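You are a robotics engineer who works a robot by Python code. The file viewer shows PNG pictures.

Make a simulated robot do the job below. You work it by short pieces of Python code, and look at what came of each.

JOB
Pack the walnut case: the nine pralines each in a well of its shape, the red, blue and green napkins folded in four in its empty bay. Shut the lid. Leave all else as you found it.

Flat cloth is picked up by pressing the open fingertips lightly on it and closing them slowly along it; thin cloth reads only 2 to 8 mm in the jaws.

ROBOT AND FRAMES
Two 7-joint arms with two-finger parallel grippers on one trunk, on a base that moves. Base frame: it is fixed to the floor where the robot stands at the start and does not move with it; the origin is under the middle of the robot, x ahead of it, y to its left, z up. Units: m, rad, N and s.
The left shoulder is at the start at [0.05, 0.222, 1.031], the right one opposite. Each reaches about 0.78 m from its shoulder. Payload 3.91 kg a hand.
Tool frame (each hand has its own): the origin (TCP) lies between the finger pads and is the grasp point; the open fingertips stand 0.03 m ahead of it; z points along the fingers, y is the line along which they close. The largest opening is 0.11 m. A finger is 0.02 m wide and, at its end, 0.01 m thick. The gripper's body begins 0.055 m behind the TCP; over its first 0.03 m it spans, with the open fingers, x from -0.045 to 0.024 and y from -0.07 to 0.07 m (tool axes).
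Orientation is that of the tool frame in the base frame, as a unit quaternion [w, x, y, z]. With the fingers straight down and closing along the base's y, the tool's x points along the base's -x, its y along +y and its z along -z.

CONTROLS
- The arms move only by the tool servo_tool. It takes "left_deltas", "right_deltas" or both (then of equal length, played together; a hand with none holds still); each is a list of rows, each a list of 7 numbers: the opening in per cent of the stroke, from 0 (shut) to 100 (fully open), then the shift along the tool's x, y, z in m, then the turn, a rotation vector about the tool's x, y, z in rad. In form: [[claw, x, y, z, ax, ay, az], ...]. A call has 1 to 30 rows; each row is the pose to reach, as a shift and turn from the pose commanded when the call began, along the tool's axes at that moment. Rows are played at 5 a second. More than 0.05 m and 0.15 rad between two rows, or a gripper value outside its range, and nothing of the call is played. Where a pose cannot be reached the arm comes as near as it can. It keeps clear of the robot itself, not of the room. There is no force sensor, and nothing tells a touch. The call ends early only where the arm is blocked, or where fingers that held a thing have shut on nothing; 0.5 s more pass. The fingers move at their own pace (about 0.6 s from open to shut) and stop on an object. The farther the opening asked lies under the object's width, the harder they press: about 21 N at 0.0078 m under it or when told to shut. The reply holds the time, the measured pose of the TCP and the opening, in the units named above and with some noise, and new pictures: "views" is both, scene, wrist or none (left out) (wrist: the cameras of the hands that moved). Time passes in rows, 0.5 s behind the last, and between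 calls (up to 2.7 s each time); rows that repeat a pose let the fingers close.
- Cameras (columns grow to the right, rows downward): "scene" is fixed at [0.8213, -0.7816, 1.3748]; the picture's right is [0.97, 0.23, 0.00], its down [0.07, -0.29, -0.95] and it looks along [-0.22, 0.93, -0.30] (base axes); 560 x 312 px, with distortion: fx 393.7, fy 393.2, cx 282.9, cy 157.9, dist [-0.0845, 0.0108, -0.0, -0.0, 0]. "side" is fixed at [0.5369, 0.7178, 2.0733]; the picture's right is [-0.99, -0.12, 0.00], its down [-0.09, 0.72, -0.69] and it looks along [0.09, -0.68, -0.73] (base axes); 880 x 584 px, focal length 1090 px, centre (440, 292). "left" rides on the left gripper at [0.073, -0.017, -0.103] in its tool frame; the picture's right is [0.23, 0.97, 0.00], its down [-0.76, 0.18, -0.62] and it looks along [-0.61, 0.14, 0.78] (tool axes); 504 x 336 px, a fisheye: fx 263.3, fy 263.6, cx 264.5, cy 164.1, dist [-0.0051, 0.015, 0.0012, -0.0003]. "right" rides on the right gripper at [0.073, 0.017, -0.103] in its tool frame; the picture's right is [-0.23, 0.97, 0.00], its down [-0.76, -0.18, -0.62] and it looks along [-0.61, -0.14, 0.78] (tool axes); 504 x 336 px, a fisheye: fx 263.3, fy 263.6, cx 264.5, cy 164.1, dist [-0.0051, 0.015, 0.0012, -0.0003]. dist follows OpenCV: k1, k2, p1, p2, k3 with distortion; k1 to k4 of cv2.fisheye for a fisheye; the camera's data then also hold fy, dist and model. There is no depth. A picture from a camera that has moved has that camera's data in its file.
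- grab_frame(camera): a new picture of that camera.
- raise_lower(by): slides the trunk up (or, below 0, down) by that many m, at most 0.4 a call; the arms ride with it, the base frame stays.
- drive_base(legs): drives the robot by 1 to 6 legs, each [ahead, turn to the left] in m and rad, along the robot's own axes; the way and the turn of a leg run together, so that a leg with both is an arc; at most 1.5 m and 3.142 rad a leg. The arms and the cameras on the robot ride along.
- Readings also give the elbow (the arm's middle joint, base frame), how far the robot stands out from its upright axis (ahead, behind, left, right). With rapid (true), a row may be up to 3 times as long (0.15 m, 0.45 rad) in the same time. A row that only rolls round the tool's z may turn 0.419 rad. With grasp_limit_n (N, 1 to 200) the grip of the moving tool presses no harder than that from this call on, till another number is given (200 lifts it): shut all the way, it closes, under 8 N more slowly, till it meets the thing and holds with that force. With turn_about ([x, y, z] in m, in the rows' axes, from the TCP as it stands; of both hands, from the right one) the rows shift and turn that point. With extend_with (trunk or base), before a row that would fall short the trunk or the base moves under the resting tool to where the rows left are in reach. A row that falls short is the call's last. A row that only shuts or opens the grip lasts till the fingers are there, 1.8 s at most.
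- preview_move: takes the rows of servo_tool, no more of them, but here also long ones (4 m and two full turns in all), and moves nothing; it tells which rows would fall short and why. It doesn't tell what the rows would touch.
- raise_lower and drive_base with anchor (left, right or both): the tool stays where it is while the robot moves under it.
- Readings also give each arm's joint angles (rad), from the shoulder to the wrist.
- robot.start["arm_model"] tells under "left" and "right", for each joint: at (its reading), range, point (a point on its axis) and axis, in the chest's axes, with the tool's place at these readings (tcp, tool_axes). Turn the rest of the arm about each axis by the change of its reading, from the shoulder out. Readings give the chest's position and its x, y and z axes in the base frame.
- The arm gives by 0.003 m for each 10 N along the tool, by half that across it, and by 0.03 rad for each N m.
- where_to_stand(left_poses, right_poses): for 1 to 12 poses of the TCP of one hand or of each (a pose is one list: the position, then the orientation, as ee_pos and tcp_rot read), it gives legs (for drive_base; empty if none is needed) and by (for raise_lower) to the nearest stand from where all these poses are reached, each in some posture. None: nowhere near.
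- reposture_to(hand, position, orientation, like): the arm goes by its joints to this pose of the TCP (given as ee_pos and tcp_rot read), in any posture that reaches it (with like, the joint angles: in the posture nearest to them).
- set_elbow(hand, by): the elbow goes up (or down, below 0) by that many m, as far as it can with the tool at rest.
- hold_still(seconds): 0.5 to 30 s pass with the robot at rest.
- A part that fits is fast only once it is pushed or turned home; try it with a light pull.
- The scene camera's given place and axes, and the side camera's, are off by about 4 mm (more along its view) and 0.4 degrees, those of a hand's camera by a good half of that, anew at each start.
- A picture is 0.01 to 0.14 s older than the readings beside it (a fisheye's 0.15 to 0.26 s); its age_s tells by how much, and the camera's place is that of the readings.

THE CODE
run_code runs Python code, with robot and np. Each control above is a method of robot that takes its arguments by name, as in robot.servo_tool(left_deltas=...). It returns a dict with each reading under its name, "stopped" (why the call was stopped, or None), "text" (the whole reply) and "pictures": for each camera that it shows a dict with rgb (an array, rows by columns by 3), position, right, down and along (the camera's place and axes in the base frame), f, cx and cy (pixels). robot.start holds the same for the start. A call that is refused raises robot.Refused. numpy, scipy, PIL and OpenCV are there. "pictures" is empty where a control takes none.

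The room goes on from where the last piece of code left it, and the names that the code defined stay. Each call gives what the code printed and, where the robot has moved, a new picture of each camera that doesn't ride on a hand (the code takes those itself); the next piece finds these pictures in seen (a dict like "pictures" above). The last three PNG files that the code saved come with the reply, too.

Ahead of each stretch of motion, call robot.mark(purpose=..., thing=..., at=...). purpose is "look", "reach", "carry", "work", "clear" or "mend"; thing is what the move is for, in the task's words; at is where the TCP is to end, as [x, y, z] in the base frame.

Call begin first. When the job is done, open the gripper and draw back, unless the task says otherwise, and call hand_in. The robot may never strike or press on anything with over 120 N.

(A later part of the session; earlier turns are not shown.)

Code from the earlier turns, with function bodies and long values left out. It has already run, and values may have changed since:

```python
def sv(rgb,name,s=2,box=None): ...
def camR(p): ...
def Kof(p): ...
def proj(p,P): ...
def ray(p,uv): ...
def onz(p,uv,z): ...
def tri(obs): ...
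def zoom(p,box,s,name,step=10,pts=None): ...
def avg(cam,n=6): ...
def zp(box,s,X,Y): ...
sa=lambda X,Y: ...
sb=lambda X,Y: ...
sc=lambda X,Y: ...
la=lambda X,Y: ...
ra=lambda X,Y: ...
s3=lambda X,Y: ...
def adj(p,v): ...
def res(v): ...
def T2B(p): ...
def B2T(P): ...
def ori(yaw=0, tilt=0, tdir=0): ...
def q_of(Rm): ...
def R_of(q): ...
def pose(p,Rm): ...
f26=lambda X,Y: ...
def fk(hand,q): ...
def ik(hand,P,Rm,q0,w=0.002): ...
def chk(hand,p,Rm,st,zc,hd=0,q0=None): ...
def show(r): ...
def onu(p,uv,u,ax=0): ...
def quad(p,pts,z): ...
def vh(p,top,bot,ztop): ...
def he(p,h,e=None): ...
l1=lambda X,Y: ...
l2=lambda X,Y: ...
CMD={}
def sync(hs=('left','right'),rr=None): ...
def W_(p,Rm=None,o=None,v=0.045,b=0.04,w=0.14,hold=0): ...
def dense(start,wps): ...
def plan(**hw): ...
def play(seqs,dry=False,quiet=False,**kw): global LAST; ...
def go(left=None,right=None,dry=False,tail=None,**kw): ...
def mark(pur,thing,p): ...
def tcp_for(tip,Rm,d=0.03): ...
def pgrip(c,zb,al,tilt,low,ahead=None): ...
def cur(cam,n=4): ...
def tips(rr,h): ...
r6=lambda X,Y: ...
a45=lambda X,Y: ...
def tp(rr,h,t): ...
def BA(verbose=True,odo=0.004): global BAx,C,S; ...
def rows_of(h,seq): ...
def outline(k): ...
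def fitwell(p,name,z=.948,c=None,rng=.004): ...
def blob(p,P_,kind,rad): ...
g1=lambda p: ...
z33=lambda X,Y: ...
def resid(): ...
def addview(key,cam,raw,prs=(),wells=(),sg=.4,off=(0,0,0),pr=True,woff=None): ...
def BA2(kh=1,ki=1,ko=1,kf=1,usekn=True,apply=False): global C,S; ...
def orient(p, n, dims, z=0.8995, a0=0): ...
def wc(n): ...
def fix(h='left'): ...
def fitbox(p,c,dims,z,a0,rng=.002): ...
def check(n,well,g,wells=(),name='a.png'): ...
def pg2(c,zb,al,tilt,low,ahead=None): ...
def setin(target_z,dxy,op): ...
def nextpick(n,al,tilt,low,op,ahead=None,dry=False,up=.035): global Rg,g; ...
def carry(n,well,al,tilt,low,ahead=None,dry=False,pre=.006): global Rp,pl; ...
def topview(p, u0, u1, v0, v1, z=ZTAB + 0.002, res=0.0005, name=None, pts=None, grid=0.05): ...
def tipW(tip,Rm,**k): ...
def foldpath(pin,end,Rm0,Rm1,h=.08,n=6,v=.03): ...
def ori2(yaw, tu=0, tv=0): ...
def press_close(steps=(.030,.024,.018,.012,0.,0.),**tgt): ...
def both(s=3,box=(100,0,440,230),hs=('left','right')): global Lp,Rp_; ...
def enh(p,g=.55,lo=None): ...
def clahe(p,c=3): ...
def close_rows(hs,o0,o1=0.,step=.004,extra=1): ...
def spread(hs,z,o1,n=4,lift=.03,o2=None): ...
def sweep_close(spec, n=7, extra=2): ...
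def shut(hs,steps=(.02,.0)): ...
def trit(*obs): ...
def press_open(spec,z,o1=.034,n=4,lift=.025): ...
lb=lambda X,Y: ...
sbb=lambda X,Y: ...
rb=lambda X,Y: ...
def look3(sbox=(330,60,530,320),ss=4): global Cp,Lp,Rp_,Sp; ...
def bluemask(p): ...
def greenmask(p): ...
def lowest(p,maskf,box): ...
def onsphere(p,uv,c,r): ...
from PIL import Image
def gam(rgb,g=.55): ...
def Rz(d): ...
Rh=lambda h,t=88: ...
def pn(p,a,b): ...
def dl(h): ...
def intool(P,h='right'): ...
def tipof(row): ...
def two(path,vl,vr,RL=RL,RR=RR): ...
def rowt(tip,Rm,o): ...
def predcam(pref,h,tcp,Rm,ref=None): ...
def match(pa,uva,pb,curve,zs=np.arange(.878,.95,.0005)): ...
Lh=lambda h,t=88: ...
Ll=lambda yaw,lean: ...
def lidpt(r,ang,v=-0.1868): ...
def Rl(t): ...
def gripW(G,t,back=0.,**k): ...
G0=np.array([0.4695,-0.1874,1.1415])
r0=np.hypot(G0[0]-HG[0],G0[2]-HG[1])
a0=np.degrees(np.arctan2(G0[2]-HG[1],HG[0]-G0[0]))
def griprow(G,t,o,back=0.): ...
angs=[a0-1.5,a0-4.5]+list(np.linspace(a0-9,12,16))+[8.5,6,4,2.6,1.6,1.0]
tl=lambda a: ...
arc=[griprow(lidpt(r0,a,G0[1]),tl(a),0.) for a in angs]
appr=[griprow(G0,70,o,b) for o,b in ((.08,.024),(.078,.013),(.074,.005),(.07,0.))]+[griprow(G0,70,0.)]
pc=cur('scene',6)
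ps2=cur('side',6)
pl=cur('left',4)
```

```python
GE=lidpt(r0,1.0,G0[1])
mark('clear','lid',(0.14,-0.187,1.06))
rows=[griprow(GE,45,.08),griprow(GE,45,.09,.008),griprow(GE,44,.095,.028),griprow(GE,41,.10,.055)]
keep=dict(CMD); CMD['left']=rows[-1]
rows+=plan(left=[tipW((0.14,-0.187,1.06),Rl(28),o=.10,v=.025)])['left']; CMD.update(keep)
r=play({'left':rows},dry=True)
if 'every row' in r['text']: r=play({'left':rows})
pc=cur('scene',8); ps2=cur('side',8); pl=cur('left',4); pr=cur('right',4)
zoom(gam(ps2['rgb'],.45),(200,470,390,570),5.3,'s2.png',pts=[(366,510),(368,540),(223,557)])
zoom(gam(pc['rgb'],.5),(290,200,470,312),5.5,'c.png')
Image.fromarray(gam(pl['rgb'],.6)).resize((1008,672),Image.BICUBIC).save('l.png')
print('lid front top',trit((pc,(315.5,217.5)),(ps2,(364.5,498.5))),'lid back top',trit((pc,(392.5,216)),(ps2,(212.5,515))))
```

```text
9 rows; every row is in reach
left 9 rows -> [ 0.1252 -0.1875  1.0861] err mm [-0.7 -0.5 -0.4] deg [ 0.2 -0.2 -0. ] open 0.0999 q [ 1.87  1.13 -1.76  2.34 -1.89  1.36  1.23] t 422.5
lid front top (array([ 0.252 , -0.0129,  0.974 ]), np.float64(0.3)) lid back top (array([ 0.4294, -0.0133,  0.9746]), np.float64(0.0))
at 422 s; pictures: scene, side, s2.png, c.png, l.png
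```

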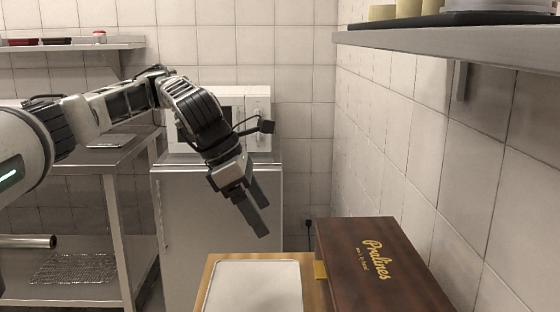

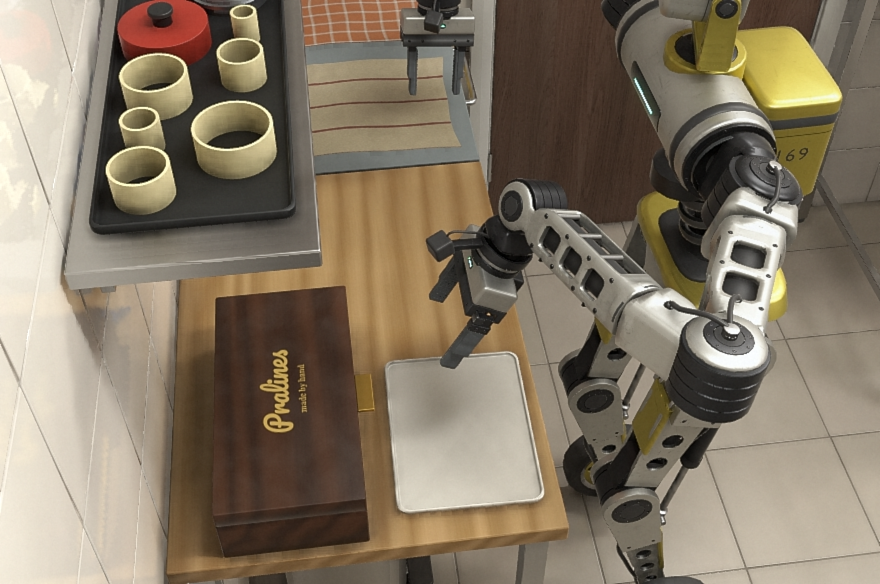

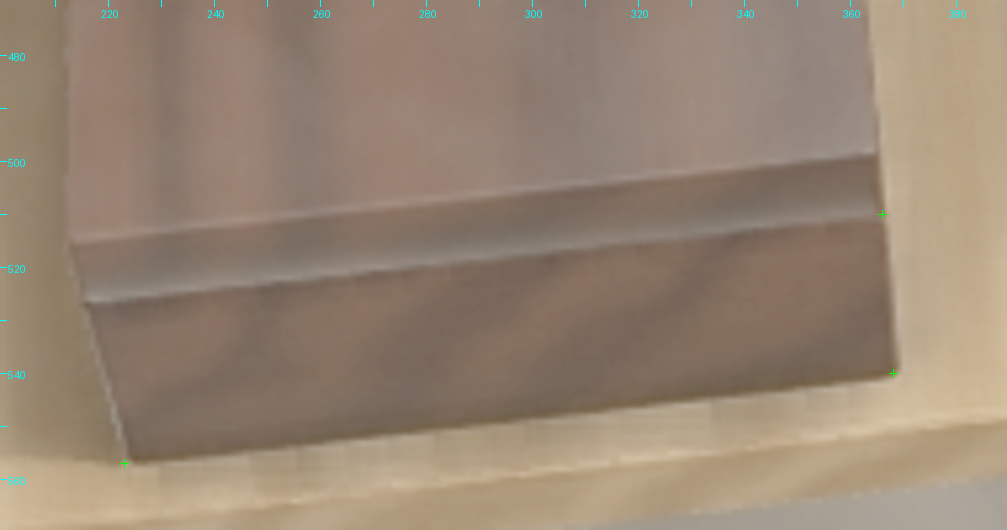

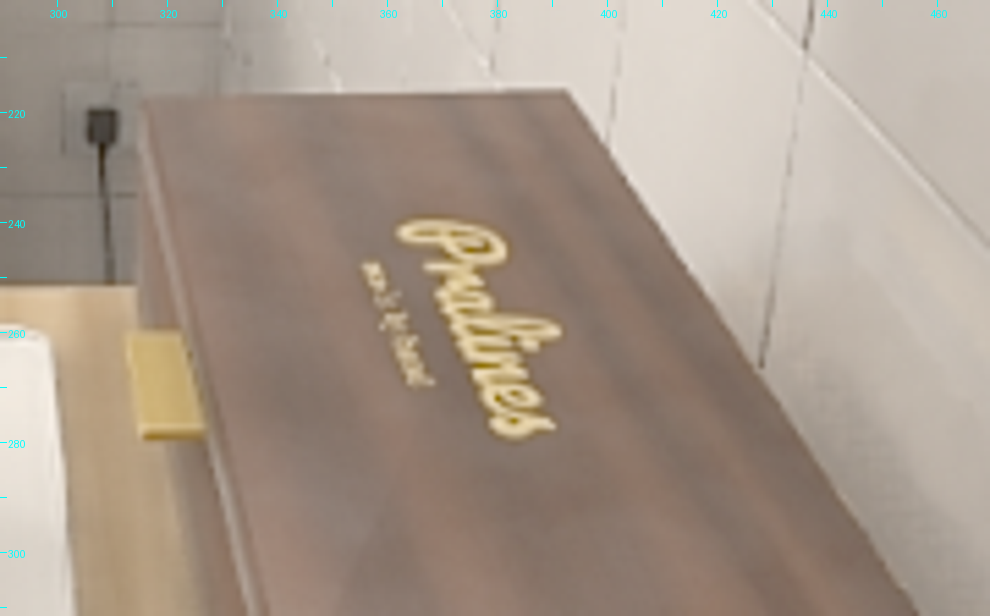

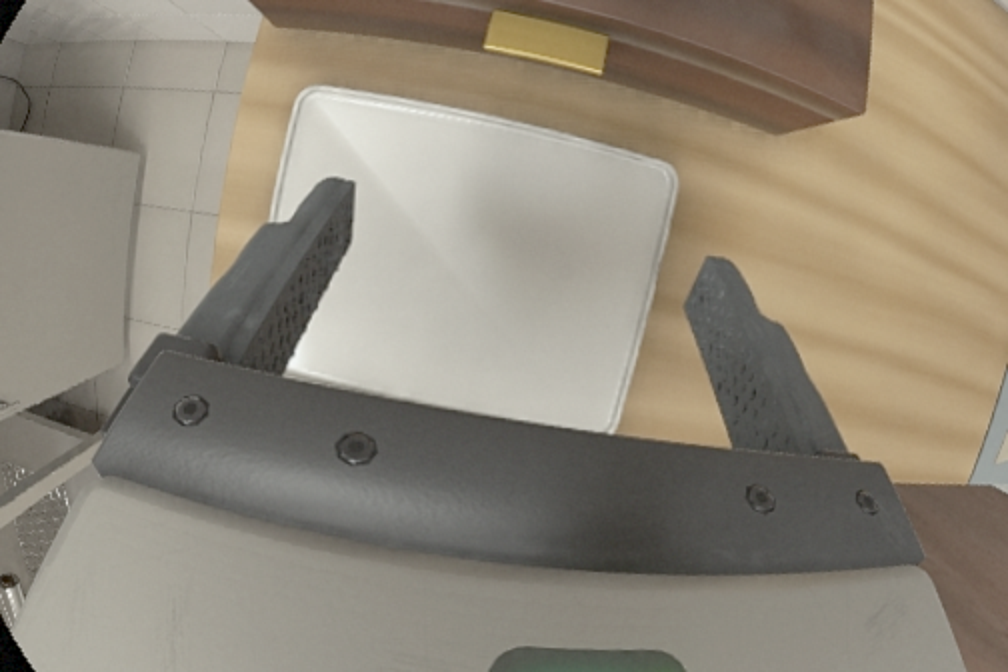

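```python
s0=robot.start['pictures']['side']['rgb']; c0=robot.start['pictures']['scene']['rgb']
Image.fromarray(np.hstack([s0[:,:600],ps2['rgb'][:,:600]])).save('s.png')
Image.fromarray(np.vstack([c0,pc['rgb']])).save('c.png')
```

```text
at 422 s; pictures: s.png, c.png
```

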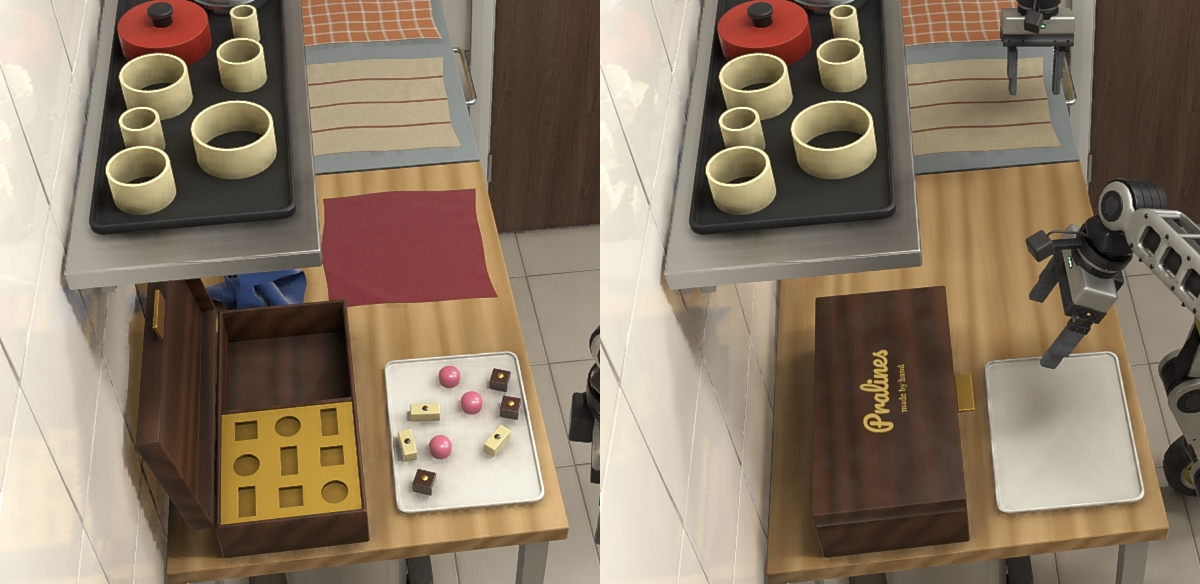

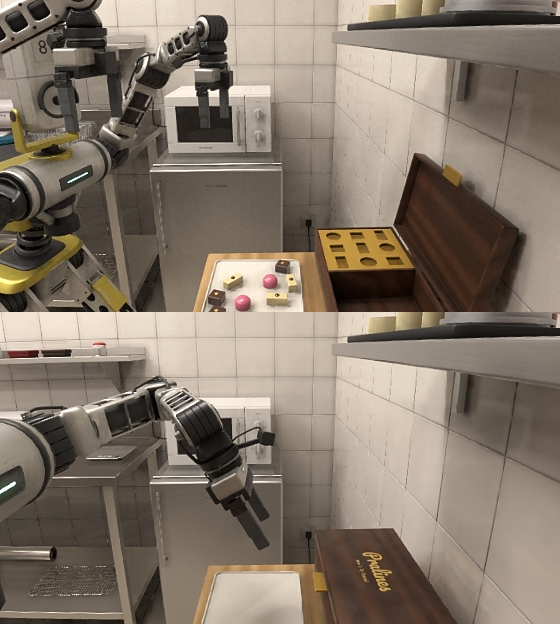

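Request:
hand_in()

```text
Handed in.
```

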